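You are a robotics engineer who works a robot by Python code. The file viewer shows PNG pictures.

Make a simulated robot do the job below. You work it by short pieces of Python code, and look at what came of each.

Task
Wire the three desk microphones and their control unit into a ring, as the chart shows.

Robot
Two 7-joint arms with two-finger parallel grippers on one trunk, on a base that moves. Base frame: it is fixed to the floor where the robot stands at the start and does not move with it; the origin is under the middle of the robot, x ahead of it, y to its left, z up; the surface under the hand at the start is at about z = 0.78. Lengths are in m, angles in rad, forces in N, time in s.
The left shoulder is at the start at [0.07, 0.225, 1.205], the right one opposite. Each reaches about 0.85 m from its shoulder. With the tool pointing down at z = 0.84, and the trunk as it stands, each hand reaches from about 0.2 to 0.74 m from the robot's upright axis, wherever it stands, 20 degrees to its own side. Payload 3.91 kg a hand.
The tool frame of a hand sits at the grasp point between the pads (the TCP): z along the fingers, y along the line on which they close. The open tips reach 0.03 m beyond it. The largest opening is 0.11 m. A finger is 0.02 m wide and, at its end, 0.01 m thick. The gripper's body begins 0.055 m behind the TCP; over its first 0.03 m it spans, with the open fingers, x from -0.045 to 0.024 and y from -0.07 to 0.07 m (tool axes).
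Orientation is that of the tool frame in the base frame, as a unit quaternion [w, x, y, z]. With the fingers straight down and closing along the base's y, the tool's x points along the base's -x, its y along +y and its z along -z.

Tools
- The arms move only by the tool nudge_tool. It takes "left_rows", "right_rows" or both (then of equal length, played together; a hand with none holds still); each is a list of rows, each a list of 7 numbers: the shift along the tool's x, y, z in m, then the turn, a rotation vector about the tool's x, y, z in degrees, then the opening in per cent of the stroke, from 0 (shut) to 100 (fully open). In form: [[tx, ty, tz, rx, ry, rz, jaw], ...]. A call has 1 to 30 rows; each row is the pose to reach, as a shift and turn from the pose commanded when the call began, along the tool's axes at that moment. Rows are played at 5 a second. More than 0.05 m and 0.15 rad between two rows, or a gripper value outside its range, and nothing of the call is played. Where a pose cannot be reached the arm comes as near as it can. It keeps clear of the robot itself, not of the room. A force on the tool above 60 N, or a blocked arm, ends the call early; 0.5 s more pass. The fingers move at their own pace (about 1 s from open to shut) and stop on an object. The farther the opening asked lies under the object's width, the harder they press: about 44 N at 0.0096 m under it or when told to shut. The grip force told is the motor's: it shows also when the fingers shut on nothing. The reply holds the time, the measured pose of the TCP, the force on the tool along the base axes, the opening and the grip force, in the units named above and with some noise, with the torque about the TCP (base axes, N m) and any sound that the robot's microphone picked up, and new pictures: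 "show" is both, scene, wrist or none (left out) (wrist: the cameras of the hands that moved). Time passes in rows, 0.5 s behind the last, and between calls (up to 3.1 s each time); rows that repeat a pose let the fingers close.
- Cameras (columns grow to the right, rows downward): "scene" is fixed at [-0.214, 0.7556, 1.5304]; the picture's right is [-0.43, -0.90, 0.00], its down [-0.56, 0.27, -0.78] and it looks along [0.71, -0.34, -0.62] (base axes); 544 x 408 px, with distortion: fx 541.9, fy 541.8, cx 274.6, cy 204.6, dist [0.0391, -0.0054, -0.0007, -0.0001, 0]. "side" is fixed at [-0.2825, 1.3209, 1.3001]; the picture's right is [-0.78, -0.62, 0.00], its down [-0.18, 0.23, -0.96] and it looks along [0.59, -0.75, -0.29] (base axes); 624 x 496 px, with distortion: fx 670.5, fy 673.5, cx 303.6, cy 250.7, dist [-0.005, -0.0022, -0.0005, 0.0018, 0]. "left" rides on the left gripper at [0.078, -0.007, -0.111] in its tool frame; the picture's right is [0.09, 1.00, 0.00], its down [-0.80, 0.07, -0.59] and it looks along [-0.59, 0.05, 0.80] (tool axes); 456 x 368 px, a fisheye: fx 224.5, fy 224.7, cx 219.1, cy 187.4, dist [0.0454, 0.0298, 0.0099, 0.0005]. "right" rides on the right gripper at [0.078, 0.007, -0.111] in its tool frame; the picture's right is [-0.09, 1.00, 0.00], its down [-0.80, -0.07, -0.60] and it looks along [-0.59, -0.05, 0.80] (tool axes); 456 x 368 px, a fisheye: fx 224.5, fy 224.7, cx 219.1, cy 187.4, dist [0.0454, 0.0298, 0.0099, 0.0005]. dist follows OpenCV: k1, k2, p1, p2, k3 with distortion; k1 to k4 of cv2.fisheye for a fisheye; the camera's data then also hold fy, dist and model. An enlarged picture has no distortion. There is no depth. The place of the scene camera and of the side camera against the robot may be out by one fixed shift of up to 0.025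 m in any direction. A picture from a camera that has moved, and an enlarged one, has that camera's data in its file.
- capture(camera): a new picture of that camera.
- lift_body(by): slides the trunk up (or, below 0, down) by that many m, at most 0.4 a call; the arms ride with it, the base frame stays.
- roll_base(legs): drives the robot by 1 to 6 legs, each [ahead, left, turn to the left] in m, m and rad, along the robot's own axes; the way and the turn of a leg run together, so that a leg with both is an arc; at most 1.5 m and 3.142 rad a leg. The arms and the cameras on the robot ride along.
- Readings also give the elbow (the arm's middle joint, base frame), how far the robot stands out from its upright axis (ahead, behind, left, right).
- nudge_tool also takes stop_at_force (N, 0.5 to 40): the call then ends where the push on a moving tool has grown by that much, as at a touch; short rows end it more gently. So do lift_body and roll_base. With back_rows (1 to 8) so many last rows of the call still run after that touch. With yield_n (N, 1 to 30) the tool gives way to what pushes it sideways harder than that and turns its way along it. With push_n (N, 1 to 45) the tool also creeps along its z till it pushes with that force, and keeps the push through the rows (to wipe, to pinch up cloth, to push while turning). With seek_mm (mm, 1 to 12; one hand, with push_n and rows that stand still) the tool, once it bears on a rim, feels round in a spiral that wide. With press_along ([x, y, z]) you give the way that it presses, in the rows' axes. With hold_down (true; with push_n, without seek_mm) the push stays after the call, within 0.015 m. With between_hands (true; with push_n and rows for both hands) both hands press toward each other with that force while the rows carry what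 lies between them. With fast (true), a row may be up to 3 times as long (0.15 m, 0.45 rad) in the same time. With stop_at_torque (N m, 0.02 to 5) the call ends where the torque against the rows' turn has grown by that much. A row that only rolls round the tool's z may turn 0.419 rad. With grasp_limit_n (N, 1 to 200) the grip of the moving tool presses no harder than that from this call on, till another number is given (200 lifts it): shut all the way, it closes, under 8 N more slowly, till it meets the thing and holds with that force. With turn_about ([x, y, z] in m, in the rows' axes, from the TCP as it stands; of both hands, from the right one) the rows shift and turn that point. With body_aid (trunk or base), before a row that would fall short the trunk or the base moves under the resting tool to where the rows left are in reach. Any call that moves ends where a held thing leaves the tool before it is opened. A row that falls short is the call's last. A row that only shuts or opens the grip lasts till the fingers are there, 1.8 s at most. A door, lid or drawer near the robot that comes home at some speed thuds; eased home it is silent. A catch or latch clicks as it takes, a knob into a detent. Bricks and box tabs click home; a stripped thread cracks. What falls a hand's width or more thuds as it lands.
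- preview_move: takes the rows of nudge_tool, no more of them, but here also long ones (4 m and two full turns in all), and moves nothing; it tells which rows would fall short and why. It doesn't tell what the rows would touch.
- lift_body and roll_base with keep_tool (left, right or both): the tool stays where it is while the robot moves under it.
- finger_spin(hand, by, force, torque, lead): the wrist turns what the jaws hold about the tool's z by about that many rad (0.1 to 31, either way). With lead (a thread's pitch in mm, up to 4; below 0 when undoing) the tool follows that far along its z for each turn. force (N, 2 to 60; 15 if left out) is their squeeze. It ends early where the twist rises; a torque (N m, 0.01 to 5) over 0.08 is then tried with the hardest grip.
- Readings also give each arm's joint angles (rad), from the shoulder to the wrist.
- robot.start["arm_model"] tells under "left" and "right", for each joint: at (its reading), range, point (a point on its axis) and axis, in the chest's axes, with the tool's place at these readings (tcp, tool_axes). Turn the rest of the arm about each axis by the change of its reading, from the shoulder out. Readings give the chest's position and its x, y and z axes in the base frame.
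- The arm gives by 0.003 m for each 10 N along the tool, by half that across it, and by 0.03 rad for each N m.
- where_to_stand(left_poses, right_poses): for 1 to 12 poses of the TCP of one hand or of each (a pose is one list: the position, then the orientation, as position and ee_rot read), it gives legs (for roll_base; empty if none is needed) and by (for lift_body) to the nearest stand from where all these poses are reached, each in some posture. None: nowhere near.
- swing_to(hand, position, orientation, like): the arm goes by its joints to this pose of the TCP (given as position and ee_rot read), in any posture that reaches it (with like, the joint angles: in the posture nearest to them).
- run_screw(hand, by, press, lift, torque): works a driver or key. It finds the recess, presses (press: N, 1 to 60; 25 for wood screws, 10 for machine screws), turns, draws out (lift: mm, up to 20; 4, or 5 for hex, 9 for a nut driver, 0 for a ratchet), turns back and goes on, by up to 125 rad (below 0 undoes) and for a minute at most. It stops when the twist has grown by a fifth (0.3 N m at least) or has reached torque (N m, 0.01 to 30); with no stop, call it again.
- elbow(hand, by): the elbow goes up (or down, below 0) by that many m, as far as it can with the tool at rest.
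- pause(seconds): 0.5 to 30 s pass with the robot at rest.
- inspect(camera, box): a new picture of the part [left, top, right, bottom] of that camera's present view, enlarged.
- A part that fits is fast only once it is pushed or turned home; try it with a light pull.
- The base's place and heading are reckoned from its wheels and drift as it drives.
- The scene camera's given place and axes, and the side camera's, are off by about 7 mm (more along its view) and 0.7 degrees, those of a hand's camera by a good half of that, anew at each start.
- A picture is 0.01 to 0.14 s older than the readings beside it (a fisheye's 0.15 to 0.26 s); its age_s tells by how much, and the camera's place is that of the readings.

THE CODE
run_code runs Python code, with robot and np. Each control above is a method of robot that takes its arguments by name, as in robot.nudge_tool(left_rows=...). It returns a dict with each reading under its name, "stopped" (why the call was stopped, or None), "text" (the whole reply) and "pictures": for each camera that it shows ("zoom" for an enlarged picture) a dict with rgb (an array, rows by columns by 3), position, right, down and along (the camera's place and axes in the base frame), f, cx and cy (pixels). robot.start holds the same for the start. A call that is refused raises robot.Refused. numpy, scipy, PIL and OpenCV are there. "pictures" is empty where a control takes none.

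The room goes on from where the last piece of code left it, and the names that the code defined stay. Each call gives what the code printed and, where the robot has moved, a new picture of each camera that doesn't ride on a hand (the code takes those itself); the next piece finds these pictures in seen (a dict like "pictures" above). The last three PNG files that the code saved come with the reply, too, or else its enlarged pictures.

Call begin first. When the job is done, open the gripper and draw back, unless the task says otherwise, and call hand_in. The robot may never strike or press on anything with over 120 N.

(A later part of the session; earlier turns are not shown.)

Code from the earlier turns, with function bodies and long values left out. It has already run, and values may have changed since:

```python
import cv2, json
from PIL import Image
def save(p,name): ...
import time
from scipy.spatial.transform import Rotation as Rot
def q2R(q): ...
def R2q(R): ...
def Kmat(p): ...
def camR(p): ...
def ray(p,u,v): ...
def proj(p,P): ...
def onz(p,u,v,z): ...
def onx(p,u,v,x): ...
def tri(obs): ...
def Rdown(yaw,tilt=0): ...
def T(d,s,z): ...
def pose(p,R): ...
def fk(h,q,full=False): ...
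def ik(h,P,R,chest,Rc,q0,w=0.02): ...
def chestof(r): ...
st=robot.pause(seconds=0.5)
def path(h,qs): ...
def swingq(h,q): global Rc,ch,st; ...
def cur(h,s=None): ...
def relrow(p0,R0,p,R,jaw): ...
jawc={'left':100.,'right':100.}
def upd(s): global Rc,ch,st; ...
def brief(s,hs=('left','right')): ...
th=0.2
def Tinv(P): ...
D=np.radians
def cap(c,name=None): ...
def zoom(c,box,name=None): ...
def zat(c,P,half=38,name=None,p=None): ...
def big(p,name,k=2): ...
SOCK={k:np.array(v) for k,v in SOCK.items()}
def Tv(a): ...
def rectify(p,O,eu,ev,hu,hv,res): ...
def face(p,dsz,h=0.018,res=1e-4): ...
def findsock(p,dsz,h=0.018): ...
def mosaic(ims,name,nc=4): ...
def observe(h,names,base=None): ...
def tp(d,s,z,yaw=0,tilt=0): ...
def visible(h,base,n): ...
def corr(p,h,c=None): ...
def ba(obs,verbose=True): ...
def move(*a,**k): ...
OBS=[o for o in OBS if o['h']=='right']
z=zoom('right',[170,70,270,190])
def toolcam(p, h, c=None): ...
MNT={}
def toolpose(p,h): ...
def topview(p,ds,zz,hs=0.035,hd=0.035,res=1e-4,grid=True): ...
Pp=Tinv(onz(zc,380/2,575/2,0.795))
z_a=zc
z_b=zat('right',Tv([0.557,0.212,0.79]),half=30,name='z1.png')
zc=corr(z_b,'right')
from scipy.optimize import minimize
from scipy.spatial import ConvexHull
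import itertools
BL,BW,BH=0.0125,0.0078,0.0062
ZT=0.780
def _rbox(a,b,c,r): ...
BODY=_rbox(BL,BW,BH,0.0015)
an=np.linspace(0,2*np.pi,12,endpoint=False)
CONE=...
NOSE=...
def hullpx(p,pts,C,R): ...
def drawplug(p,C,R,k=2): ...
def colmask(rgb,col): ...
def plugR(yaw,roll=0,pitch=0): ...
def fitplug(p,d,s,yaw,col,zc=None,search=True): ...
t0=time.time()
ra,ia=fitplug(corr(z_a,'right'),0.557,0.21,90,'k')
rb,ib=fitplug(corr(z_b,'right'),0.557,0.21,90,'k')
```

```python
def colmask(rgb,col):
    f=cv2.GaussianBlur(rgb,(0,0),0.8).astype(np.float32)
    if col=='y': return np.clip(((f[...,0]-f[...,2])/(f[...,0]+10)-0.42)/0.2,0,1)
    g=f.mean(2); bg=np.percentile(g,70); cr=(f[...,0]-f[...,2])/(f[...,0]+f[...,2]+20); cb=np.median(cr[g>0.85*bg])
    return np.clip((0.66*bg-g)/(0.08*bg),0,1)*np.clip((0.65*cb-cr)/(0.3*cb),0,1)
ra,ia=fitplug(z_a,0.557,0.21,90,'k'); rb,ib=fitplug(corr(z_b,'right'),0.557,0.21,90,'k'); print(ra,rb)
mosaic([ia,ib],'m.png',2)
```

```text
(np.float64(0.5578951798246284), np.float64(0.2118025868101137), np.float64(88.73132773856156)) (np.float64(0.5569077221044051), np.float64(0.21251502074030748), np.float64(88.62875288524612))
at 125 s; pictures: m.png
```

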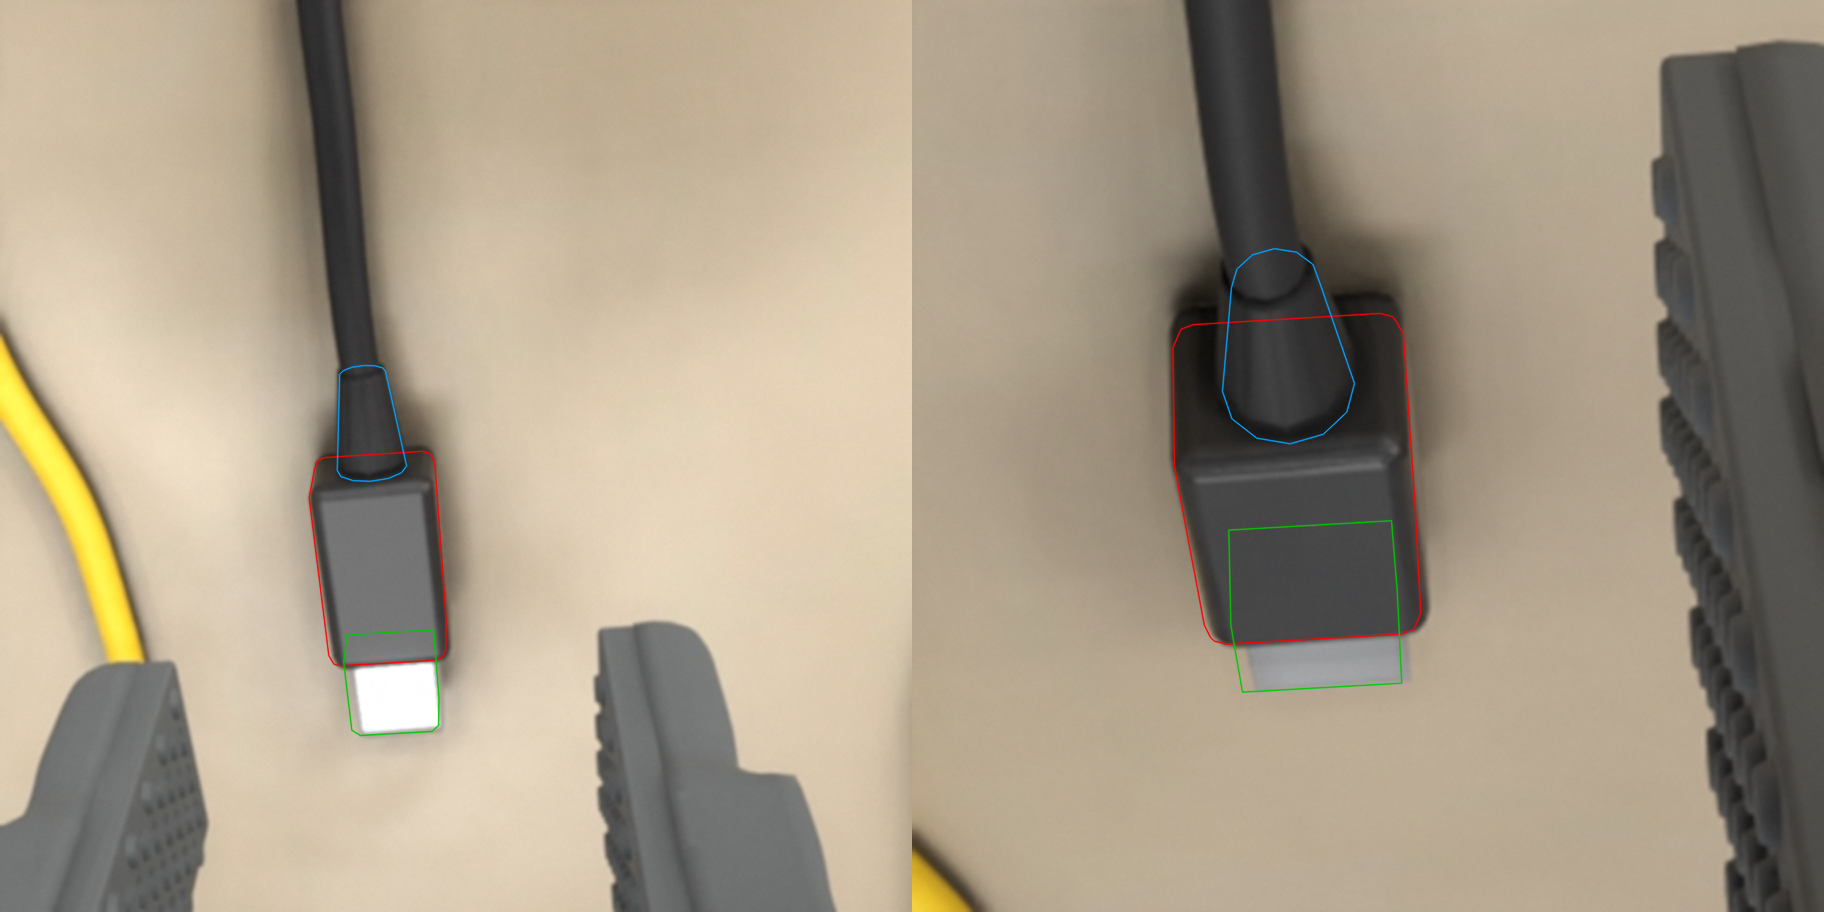

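```python
BH=0.0066
def rel(h,dv,jaw=None,n=None,step=0.01,hold=1,rot=None,quiet=False,**kw):
    # shift dv in table axes (d,s,z), rot: rotation vector in table axes, degrees
    if jaw is not None: jawc[h]=float(jaw)
    R=cur(h)[1]; v=R.T@Tv(dv); w=R.T@Tv(rot) if rot is not None else np.zeros(3)
    n=n or max(1,int(np.ceil(np.linalg.norm(v)/step)),int(np.ceil(np.linalg.norm(w)/5)))
    rows=[[float(a) for a in np.r_[v*(i+1)/n,w*(i+1)/n,jawc[h]]] for i in range(n)]; rows+=[rows[-1]]*hold
    upd(robot.nudge_tool(**{h+'_rows':rows},**kw))
    if not quiet: tb(h)
    return st
def tb(h):
    p,R=cur(h); Rt=Rot.from_euler('z',-th).as_matrix()
    e=np.degrees(Rot.from_matrix(Rt@R@Rdown(0).T).as_euler('ZYX'))
    extra=[l for l in st['text'].split('\n') if not l.startswith(('clock','left_','right_','trunk tr','robot x','stands','chest')) and 'joints allow' not in l]
    print(h,'dsz',Tinv(p),'ypr',np.round(e,1),'F',np.round(Tinv(st[h+'_contact_force']),1),'M',np.round(Tinv(st[h+'_torque']),2),'w',st[h+'_grip_width'],'g',st[h+'_gripper_force'],st['stopped'] or '',extra or '')
move(right=tp(0.5573,0.2095,0.835,90,0),jaw=30,hold=2); tb('right')
rel('right',[0,0,-0.018]); 
rel('right',[0,0,-0.012],step=0.001,stop_at_force=3)
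z=zoom('right',[170,110,260,200]); r_,im=fitplug(corr(z,'right'),0.557,0.2115,90,'k',search=False); print(r_,Tinv(toolpose(z,'right')[0])); Image.fromarray(im).save('z1.png')
```

```text
right: p=[0.5048 0.3174 0.8372] z=[ 0.002  0.006 -1.   ] yaw=101.6 F=[-0.3, -0.4, 0.9] w=0.033 g=0.0 q=[ 1.52 -0.06 -2.01  1.39 -1.13  0.02  1.47]
right dsz [0.5578 0.2108 0.8372] ypr [90.1 -0.3 -0.2] F [-0.4 -0.3  0.9] M [-0.01  0.    0.01] w 0.033 g 0.0  
right dsz [0.557  0.2091 0.8186] ypr [90.1 -0.3 -0.2] F [-0.7 -0.1  0.1] M [ 0.01 -0.01  0.02] w 0.033 g 0.0  
right dsz [0.5578 0.2099 0.8101] ypr [90.1 -0.3 -0.2] F [-0.5 -1.2 -0.2] M [ 0.01 -0.01 -0.04] w 0.033 g 0.0 stopped in row 11 (right hand): the force on the tool changed by as much as was asked; the commanded pose now lies on the row's line, as far along as the tool got ["stopped in row 11 (right hand): the force on the tool changed by as much as was asked; the commanded pose now lies on the row's line, as far along as the tool got"]
(np.float64(0.5556914043066945), np.float64(0.2103061996485268), np.float64(89.37982338283845)) [0.5568 0.2105 0.8096]
at 130 s; pictures: scene, side, z1.png
```

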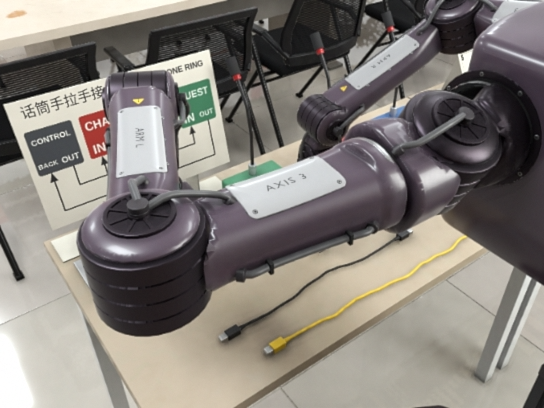

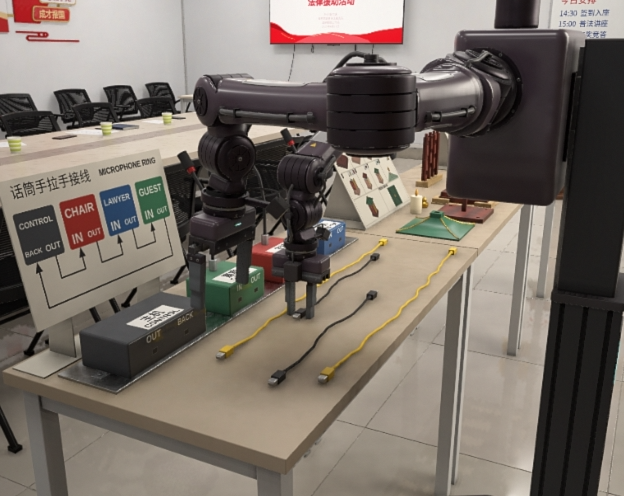

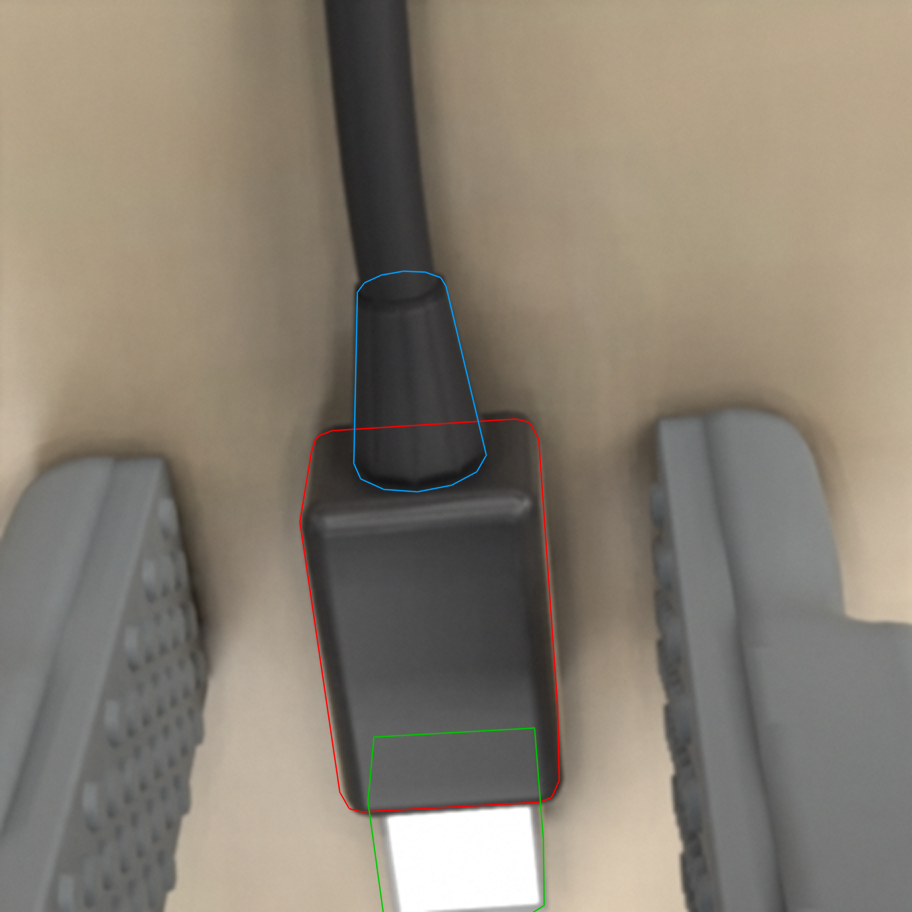

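```python
def tb(h):
    p,R=cur(h); Rt=Rot.from_euler('z',-th).as_matrix()
    e=np.degrees(Rot.from_matrix(Rt@R@Rdown(0).T).as_euler('ZYX'))
    extra=[l for l in st['text'].split('\n') if not l.startswith(('clock','left_','right_','trunk tr','robot x','stands','chest')) and 'joints allow' not in l and l!=st['stopped']]
    print(h,'dsz',Tinv(p),'ypr',np.round(e,1),'F',np.round(Tinv(st[h+'_contact_force']),1),'M',np.round(Tinv(st[h+'_torque']),2),'w',st[h+'_grip_width'],'g',st[h+'_gripper_force'],(st['stopped'] or '').replace("; the commanded pose now lies on the row's line, as far along as the tool got",''),extra or '')
rel('right',[-0.001,-0.002,0.0012])
rel('right',[0,0,0],jaw=0,hold=4)
HB={'right':[172,125,252,205],'left':[186,125,266,205]}
z0=zoom('right',HB['right'])
rel('right',[0,0,0.025],step=0.005)
z=zoom('right',HB['right'])
def inhand(p,h,C=(-0.002,0,0.0245),pitch=0,yaw=0):
    tc=toolcam(p,h); R=Rdown(0).T@Rot.from_euler('ZY',[D(yaw),D(pitch)]).as_matrix()
    return drawplug(tc,np.array(C),R)
mosaic([inhand(z0,'right'),inhand(z,'right')],'m.png',2)
zs=zoom('side',[255,260,355,340],'z2.png')
```

```text
right dsz [0.5577 0.208  0.8118] ypr [90.1 -0.3 -0.4] F [-0.8  0.7 -0.1] M [0.01 0.01 0.02] w 0.033 g 0.1  
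right dsz [0.5565 0.2067 0.8104] ypr [90.1 -0.3 -0.2] F [-0.5  0.1  0.3] M [-0.02 -0.03  0.03] w 0.0144 g 44.0  
right dsz [0.5574 0.2075 0.8378] ypr [90.1 -0.3 -0.2] F [ 0.3 -0.1 -0.3] M [ 0.03 -0.01  0.03] w 0.0144 g 44.1
at 133 s; pictures: scene, side, m.png, z2.png
```

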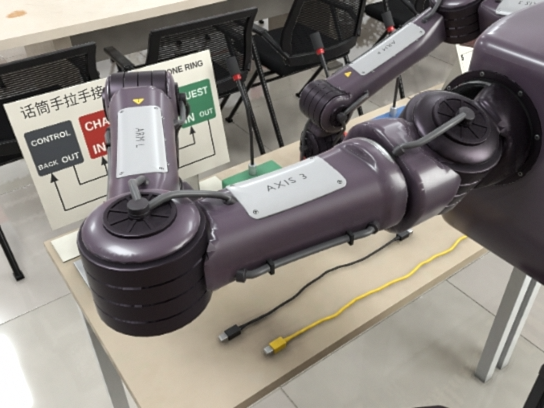

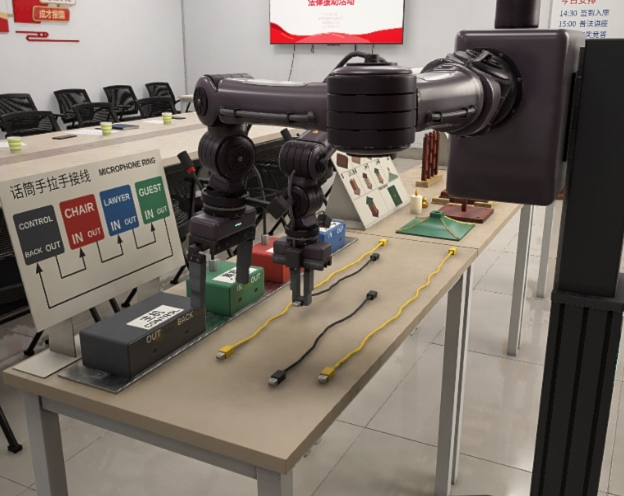

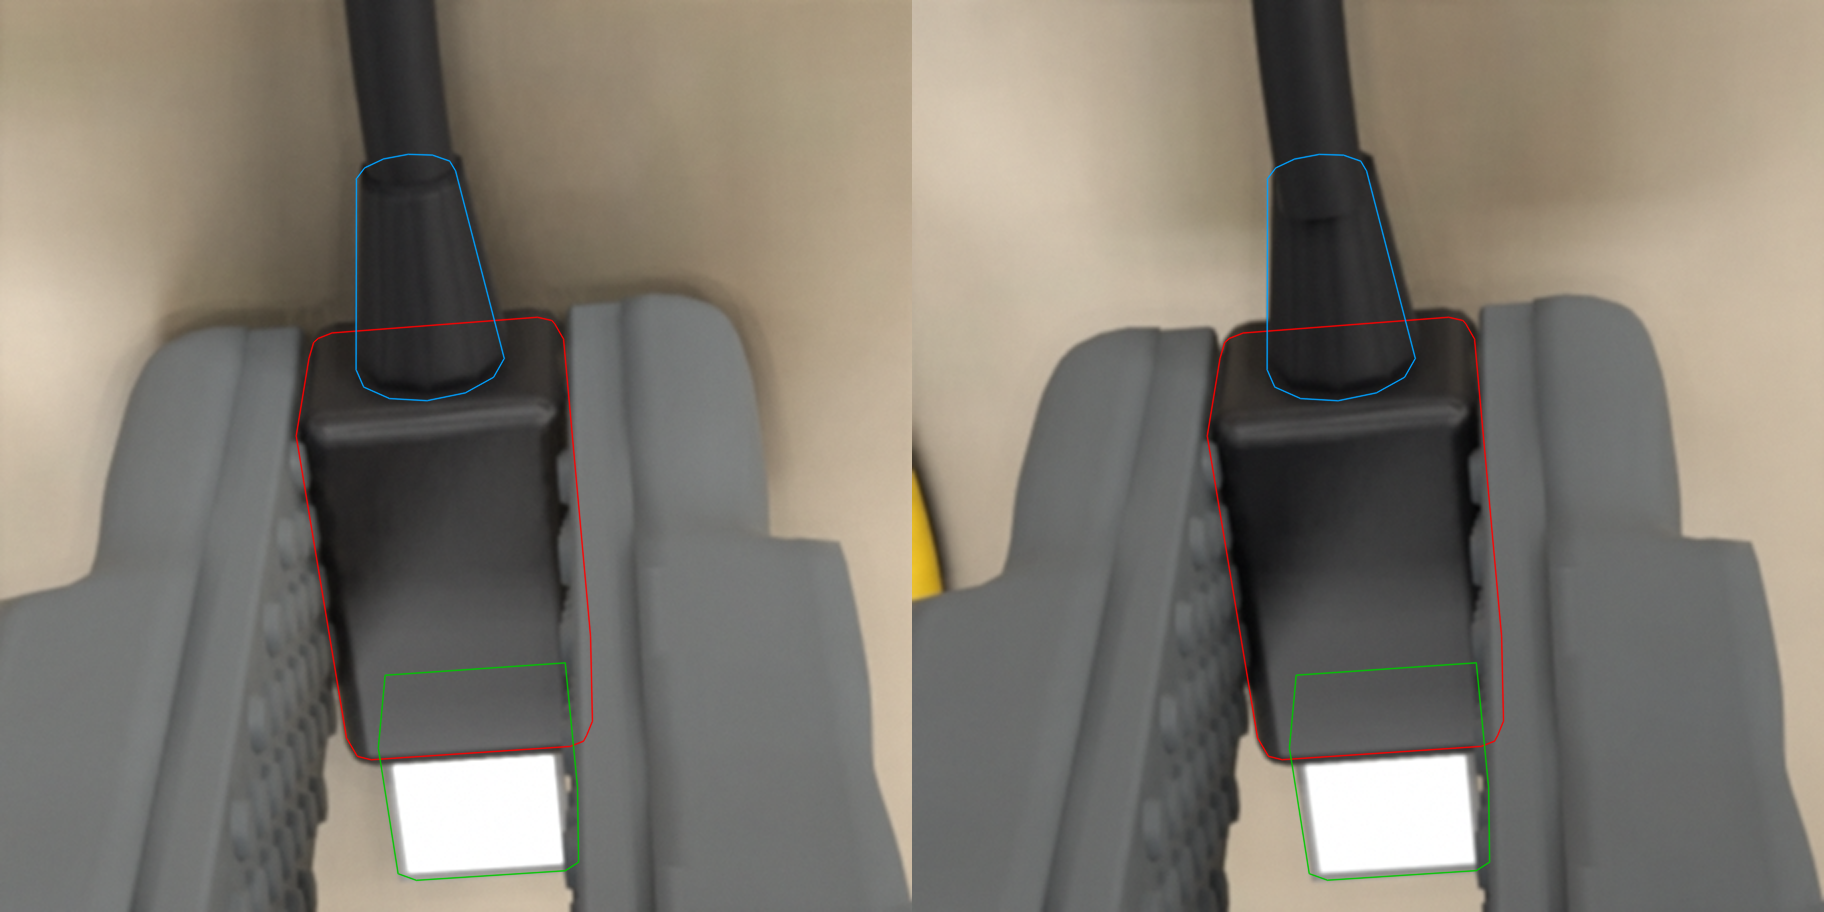

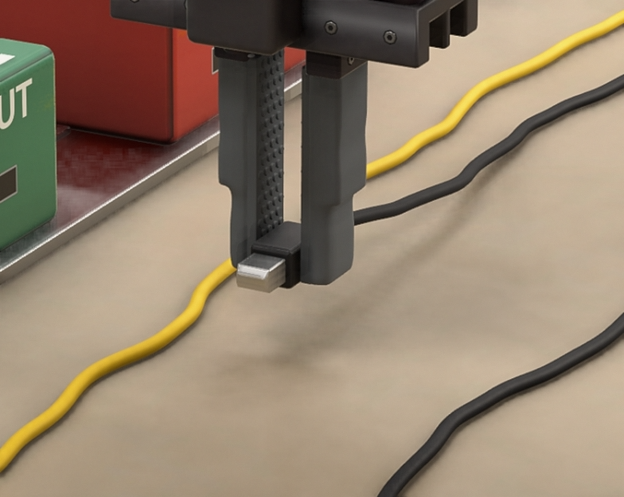

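```python
try: move(left=tp(0.58,0.40,1.03,-85,40),jaw=100)
except RuntimeError as e: print(e)
move(right=tp(0.56,0.19,0.84,20,0),step=0.015,astep=0.08)
move(right=tp(0.59,0.09,0.84,0,0),step=0.015,astep=0.08)
b=cap('left'); big(b['rgb'][::-1,::-1],'left.png'); b=cap('right'); big(b['rgb'][::-1,::-1],'right.png')
```

```text
left: p=[0.4886 0.5075 1.0307] z=[ 0.177 -0.618 -0.766] yaw=-73.9 F=[0.3, 0.5, 0.1] w=0.1103 g=0.1 q=[ 1.99  1.37 -2.04  1.91 -1.02  0.6   0.77]
right: p=[0.5095 0.2995 0.8402] z=[-0.003 -0.003 -1.   ] yaw=31.6 F=[0.2, 0.2, -0.7] w=0.0144 g=43.9 q=[ 1.38  0.04 -1.81  1.39 -1.29 -0.15  2.56]
right: p=[0.5622 0.2056 0.8398] z=[-0.002 -0.002 -1.   ] yaw=11.4 F=[0.5, 0.8, 1.0] w=0.0144 g=43.4 q=[ 1.38  0.35 -1.78  1.52 -1.28 -0.17  2.74]
at 143 s; pictures: scene, side, left.png, right.png
```

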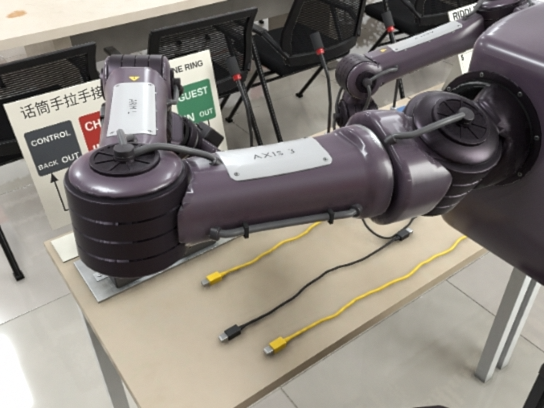

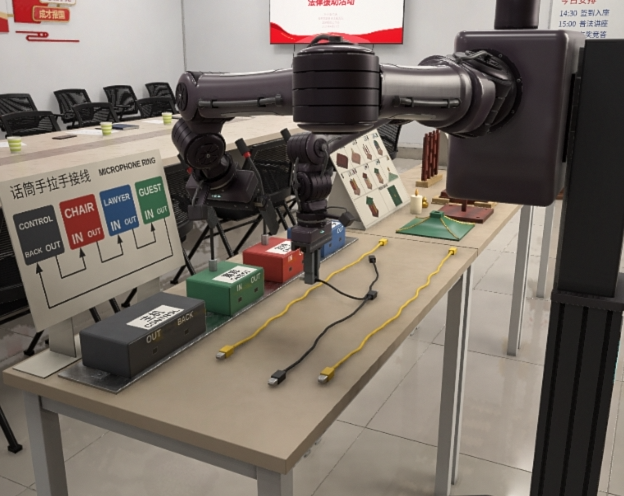

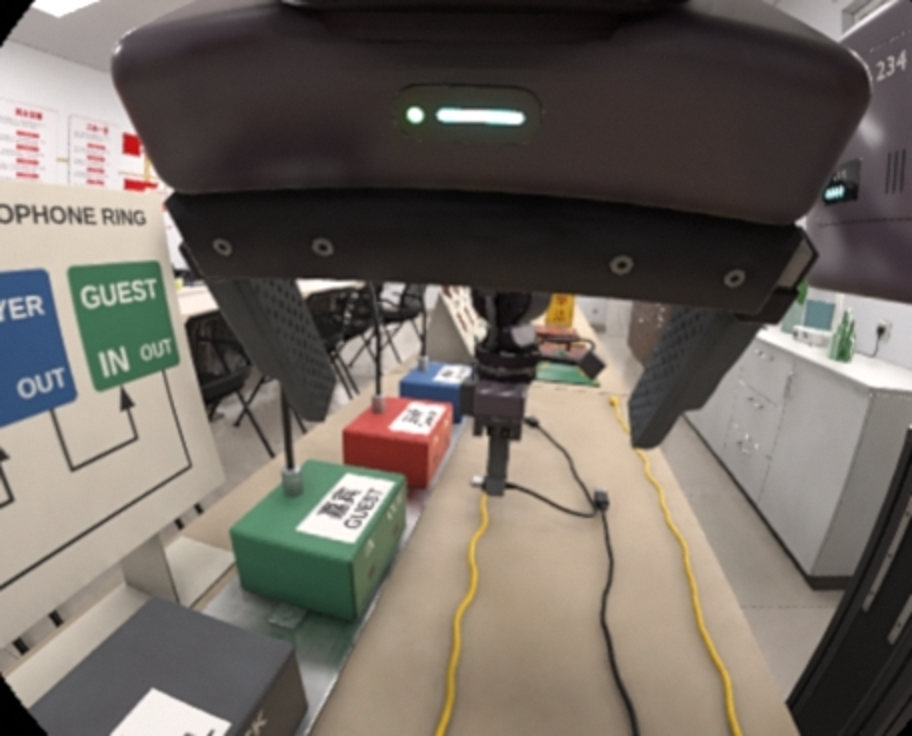

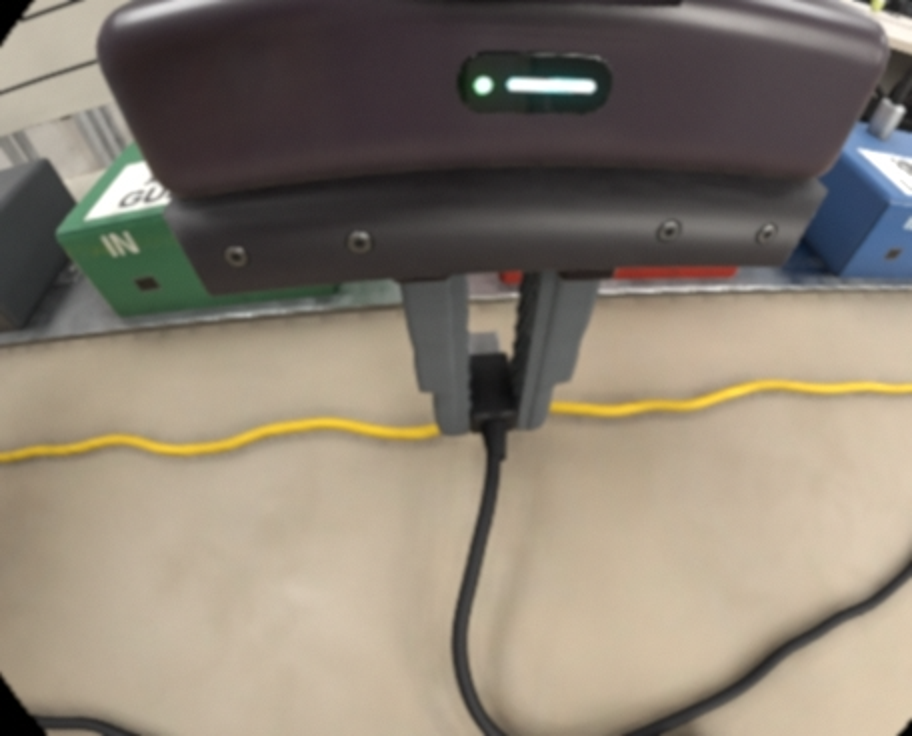

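```python
move(right=tp(0.62,-0.029,0.836,0,0),step=0.015)
move(right=tp(0.637,-0.029,0.835,0,0),step=0.01,hold=3); tb('right')
def look(h,n,C=(-0.002,0,0.0245),name='z1.png'):
    box=[176,148,252,224] if h=='right' else [186,148,262,224]
    z=zoom(h,box); zc=corr(z,h); P,info,vis=findsock(zc,SOCK[n],h=0.014)
    Pt,Rt=toolpose(z,h); tip=Tinv(Pt+Rt@(np.array(C)+[-0.0245,0,0]))
    o=Tinv(zc['position']); Ps=o+(P-o)*(13.72/info[1]); Pz=o+(P-o)*(0.810-o[2])/(P[2]-o[2])
    print('tip',tip,'| sock@d',P,np.round(info,2),'bysize',Ps,'@z',Pz)
    im=inhand(z,h,C)
    for q in [P+[0,a*0.00686,b*0.00492] for a in(-1,1) for b in(-1,1)]:
        u,v=(proj(zc,Tv(q))[0]+0.5)*2-0.5; cv2.circle(im,(int(u),int(v)),3,(255,0,255),-1)
    Image.fromarray(im[::-1,::-1]).save(name); return tip,P,z
tip,P,z=look('right','CH OUT')
zl=zat('left',Tv([0.66,-0.029,0.81]),half=30); big(zl['rgb'][::-1,::-1],'z2.png')
```

```text
right: p=[0.6117 0.0935 0.8364] z=[-0.002 -0.    -1.   ] yaw=11.4 F=[0.5, 0.8, -0.1] w=0.0144 g=43.9 q=[ 1.41  0.64 -1.82  1.56 -1.23 -0.12  2.49]
right: p=[0.6305 0.0976 0.8349] z=[ 0.001  0.008 -1.   ] yaw=11.3 F=[0.9, 0.0, -0.8] w=0.0144 g=43.8 q=[ 1.41  0.59 -1.83  1.46 -1.2  -0.1   2.44]
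right dsz [ 0.6373 -0.0296  0.8349] ypr [-0.2 -0.2  0.4] F [ 0.9 -0.2 -0.8] M [-0.01  0.01  0.  ] w 0.0144 g 43.8  
tip [ 0.6649 -0.0303  0.8093] | sock@d [ 0.6738 -0.0293  0.8098] [22.53 11.48  9.69] bysize [ 0.6964 -0.0316  0.7847] @z [ 0.6737 -0.0293  0.81  ]
at 147 s; pictures: scene, side, z1.png, z2.png
```

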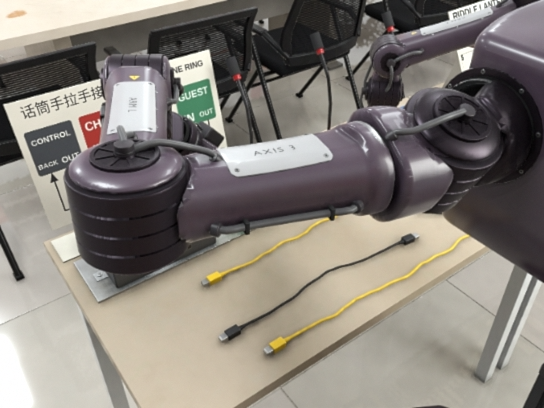

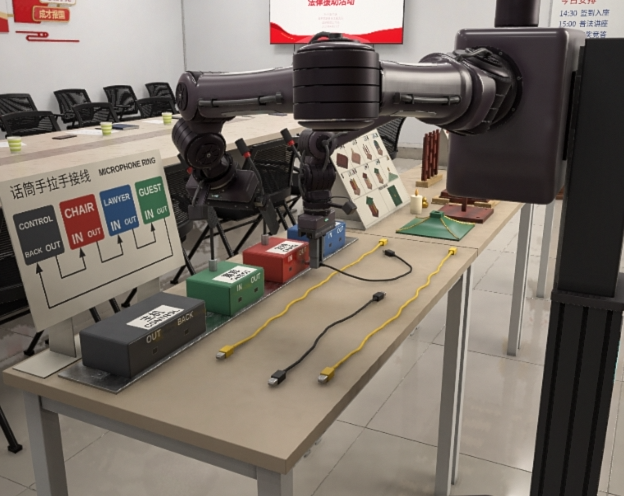

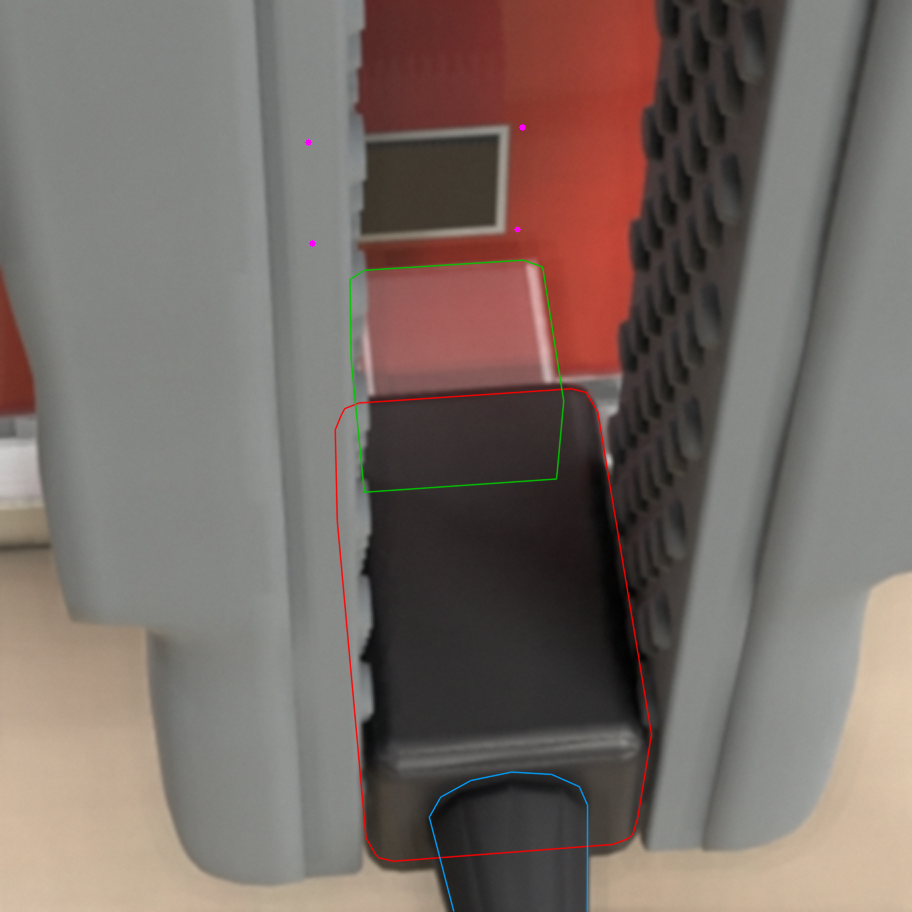

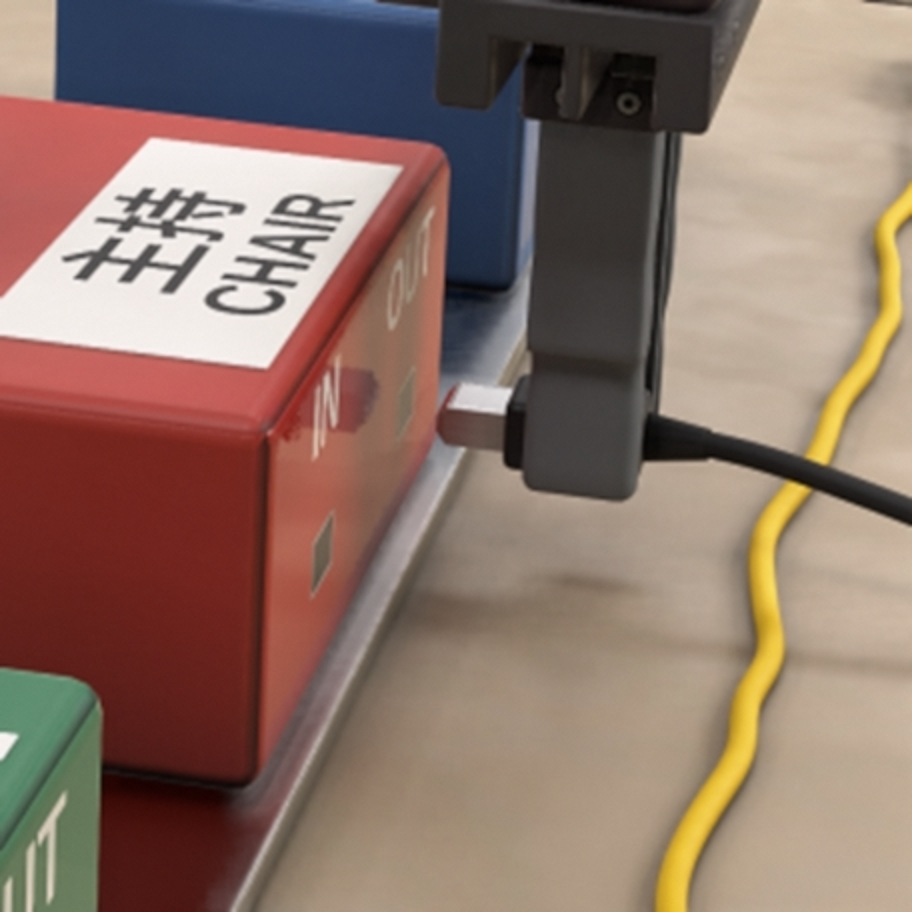

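```python
def findsock2(p,dsz,side,h=0.012):
    # side=+1: only the right rim (seen from the robot) is used, -1: only the left
    im,us,vs=face(p,dsz,h); g=cv2.GaussianBlur(im.astype(np.float32).min(2),(0,0),1.0)
    rg=np.clip(g-cv2.morphologyEx(g,cv2.MORPH_OPEN,np.ones((17,17),np.uint8)),0,None)
    Hs=cv2.boxFilter(rg,-1,(60,3)); Vs=cv2.boxFilter(rg,-1,(3,70)); Dk=cv2.boxFilter(g,-1,(50,60)); n=len(us); best=(-1,)
    for i in range(55,n-55):
        j=np.arange(70,n-70); jv=j+side*68; jh=j+side*33
        s_=np.cbrt(np.maximum(Hs[i-49,jh],0)*np.maximum(Hs[i+49,jh],0)*np.maximum(Vs[i,jv],0))/(Dk[i,jh]+20)*60
        k=s_.argmax()
        if s_[k]>best[0]: best=(s_[k],i,j[k])
    s_,i,j=best
    def pk(prof,c):
        x=np.arange(c-6,c+7); x=x[(x>=0)&(x<len(prof))]; y=prof[x]; y=np.clip(y-0.6*y.max(),0,None); return (x*y).sum()/max(y.sum(),1e-9)
    jh=j+side*33; pv=rg[:,jh-30:jh+30].mean(1); ph=rg[i-35:i+35].mean(0)
    t,b_,e=pk(pv,i-49),pk(pv,i+49),pk(ph,j+side*68)
    return np.array(dsz)+[0,-(us[0]+(e-side*68.6)*1e-4),-(vs[0]+(t+b_)/2*1e-4)],(float(s_),(b_-t)/10)
def look(h,n,C=(-0.002,0,0.0245),name='z1.png',pitch=0,yaw=0):
    box=[176,148,252,224] if h=='right' else [186,148,262,224]
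    z=zoom(h,box); zc=corr(z,h); P,info=findsock2(zc,SOCK[n],1 if h=='right' else -1)
    Pt,Rt=toolpose(z,h); Rp=Rdown(0).T@Rot.from_euler('ZY',[D(yaw),D(pitch)]).as_matrix(); tip=Tinv(Pt+Rt@(np.array(C)+Rp@[0.0245,0,0]))
    print('tip',tip,'| sock',P,np.round(info,2),'diff mm',np.round((P-tip)*1000,1))
    im=inhand(z,h,C,pitch,yaw)
    for q in [P+[0,a*0.00686,b*0.00492] for a in(-1,1) for b in(-1,1)]:
        u,v=(proj(zc,Tv(q))[0]+0.5)*2-0.5; cv2.circle(im,(int(u),int(v)),3,(255,0,255),-1)
    Image.fromarray(im[::-1,::-1]).save(name); return P-tip,z
e,z=look('right','CH OUT')
rel('right',[0.002,e[1],e[2]],hold=2)
e,z=look('right','CH OUT')
if abs(e[1])<0.001 and abs(e[2])<0.0012:
    rel('right',[e[0]+0.014,0,0],step=0.001,stop_at_force=6)
    z=zoom('right',[176,148,252,224]); Image.fromarray(inhand(z,'right')[::-1,::-1]).save('z2.png'); print(Tinv(toolpose(z,'right')[0]))
    zl=zat('left',Tv([0.66,-0.029,0.81]),half=20); big(zl['rgb'][::-1,::-1],'z3.png')
```

```text
tip [ 0.6648 -0.0302  0.8093] | sock [ 0.6738 -0.0279  0.8096] [65.46  9.71] diff mm [9.1 2.2 0.3]
right dsz [ 0.6399 -0.027   0.8351] ypr [-0.2 -0.2  0.4] F [-0.4 -0.4 -0.2] M [ 0.02 -0.   -0.04] w 0.0144 g 44.2  
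tip [ 0.6674 -0.0282  0.8096] | sock [ 0.6738 -0.0287  0.8098] [35.92  9.68] diff mm [ 6.4 -0.5  0.2]
right dsz [ 0.6466 -0.0269  0.8346] ypr [-0.2 -0.2  0.4] F [-0.2  0.4 -0.5] M [-0.02 -0.01  0.05] w 0.0144 g 44.4 stopped in row 8 (right hand): the force on the tool changed by as much as was asked 
[ 0.6459 -0.0272  0.8348]
at 153 s; pictures: scene, side, z1.png, z2.png, z3.png
```

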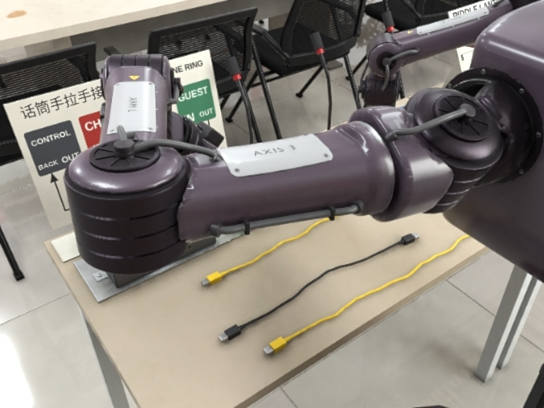

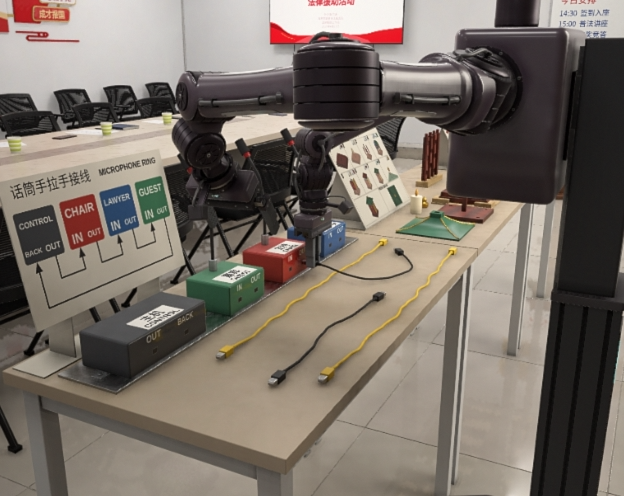

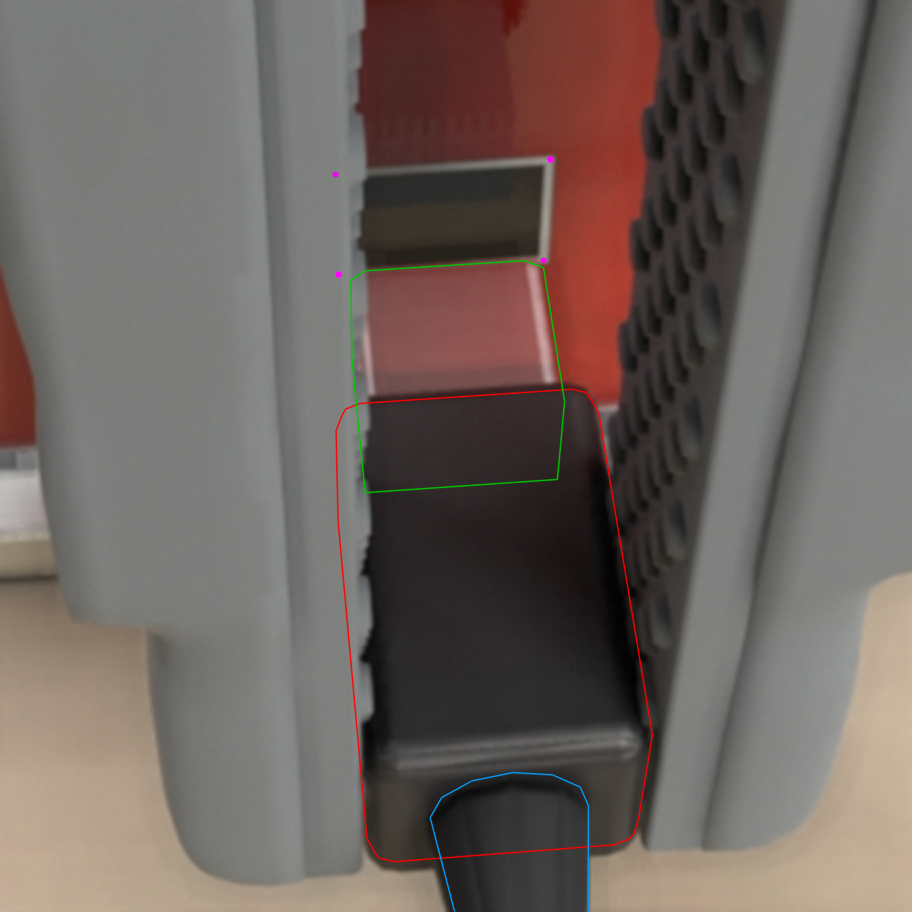

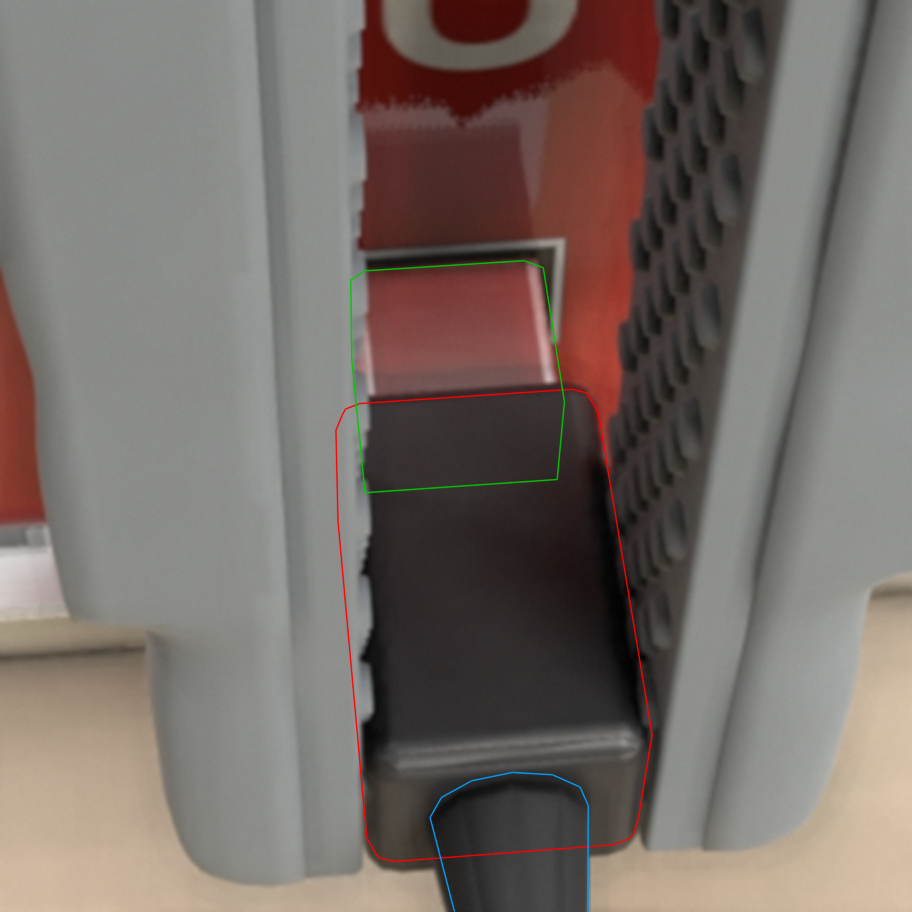

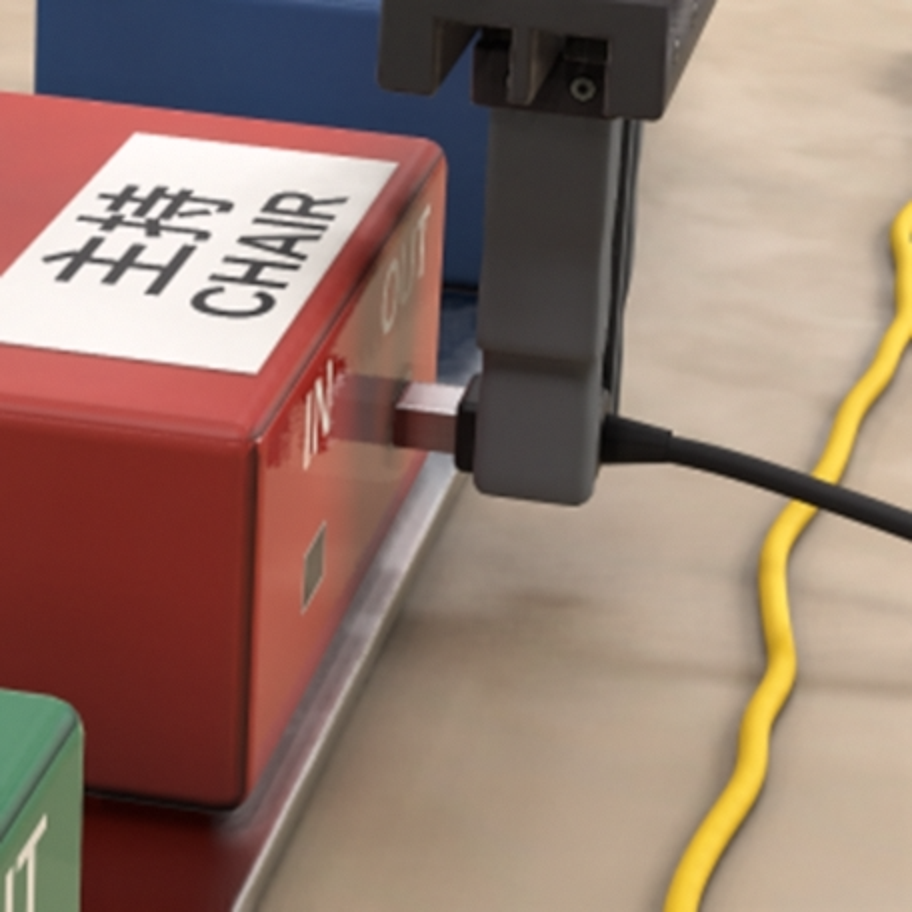

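```python
rel('right',[-0.0005,-0.0004,0])
upd(robot.nudge_tool(right_rows=[[0,0,0,0,0,0,0]]*10,push_n=15,seek_mm=3,press_along=[-1,0,0])); tb('right')
z=zoom('right',[176,148,252,224]); Image.fromarray(inhand(z,'right')[::-1,::-1]).save('z2.png'); print(Tinv(toolpose(z,'right')[0]))
zl=zat('left',Tv([0.66,-0.029,0.81]),half=20); big(zl['rgb'][::-1,::-1],'z3.png')
```

```text
right dsz [ 0.6462 -0.0268  0.8359] ypr [-0.1 -0.1  0.3] F [-1.2 -0.4 -0.2] M [-0.02 -0.04  0.02] w 0.0144 g 44.2  
right dsz [ 0.6607 -0.0269  0.8371] ypr [ 0.   3.7 -0.3] F [-4.1 -0.9  1.2] M [-0.04 -0.05 -0.04] w 0.0144 g 43.7 stopped in row 10 (right hand): it sank and bears again, or is held from two sides; the commanded pose is now the measured one ['the right tool went since the first touch: [0.0103, 0.0021, 0.0014]', 'heard: snap']
[ 0.6595 -0.0286  0.8357]
at 157 s; pictures: scene, side, z2.png, z3.png
```

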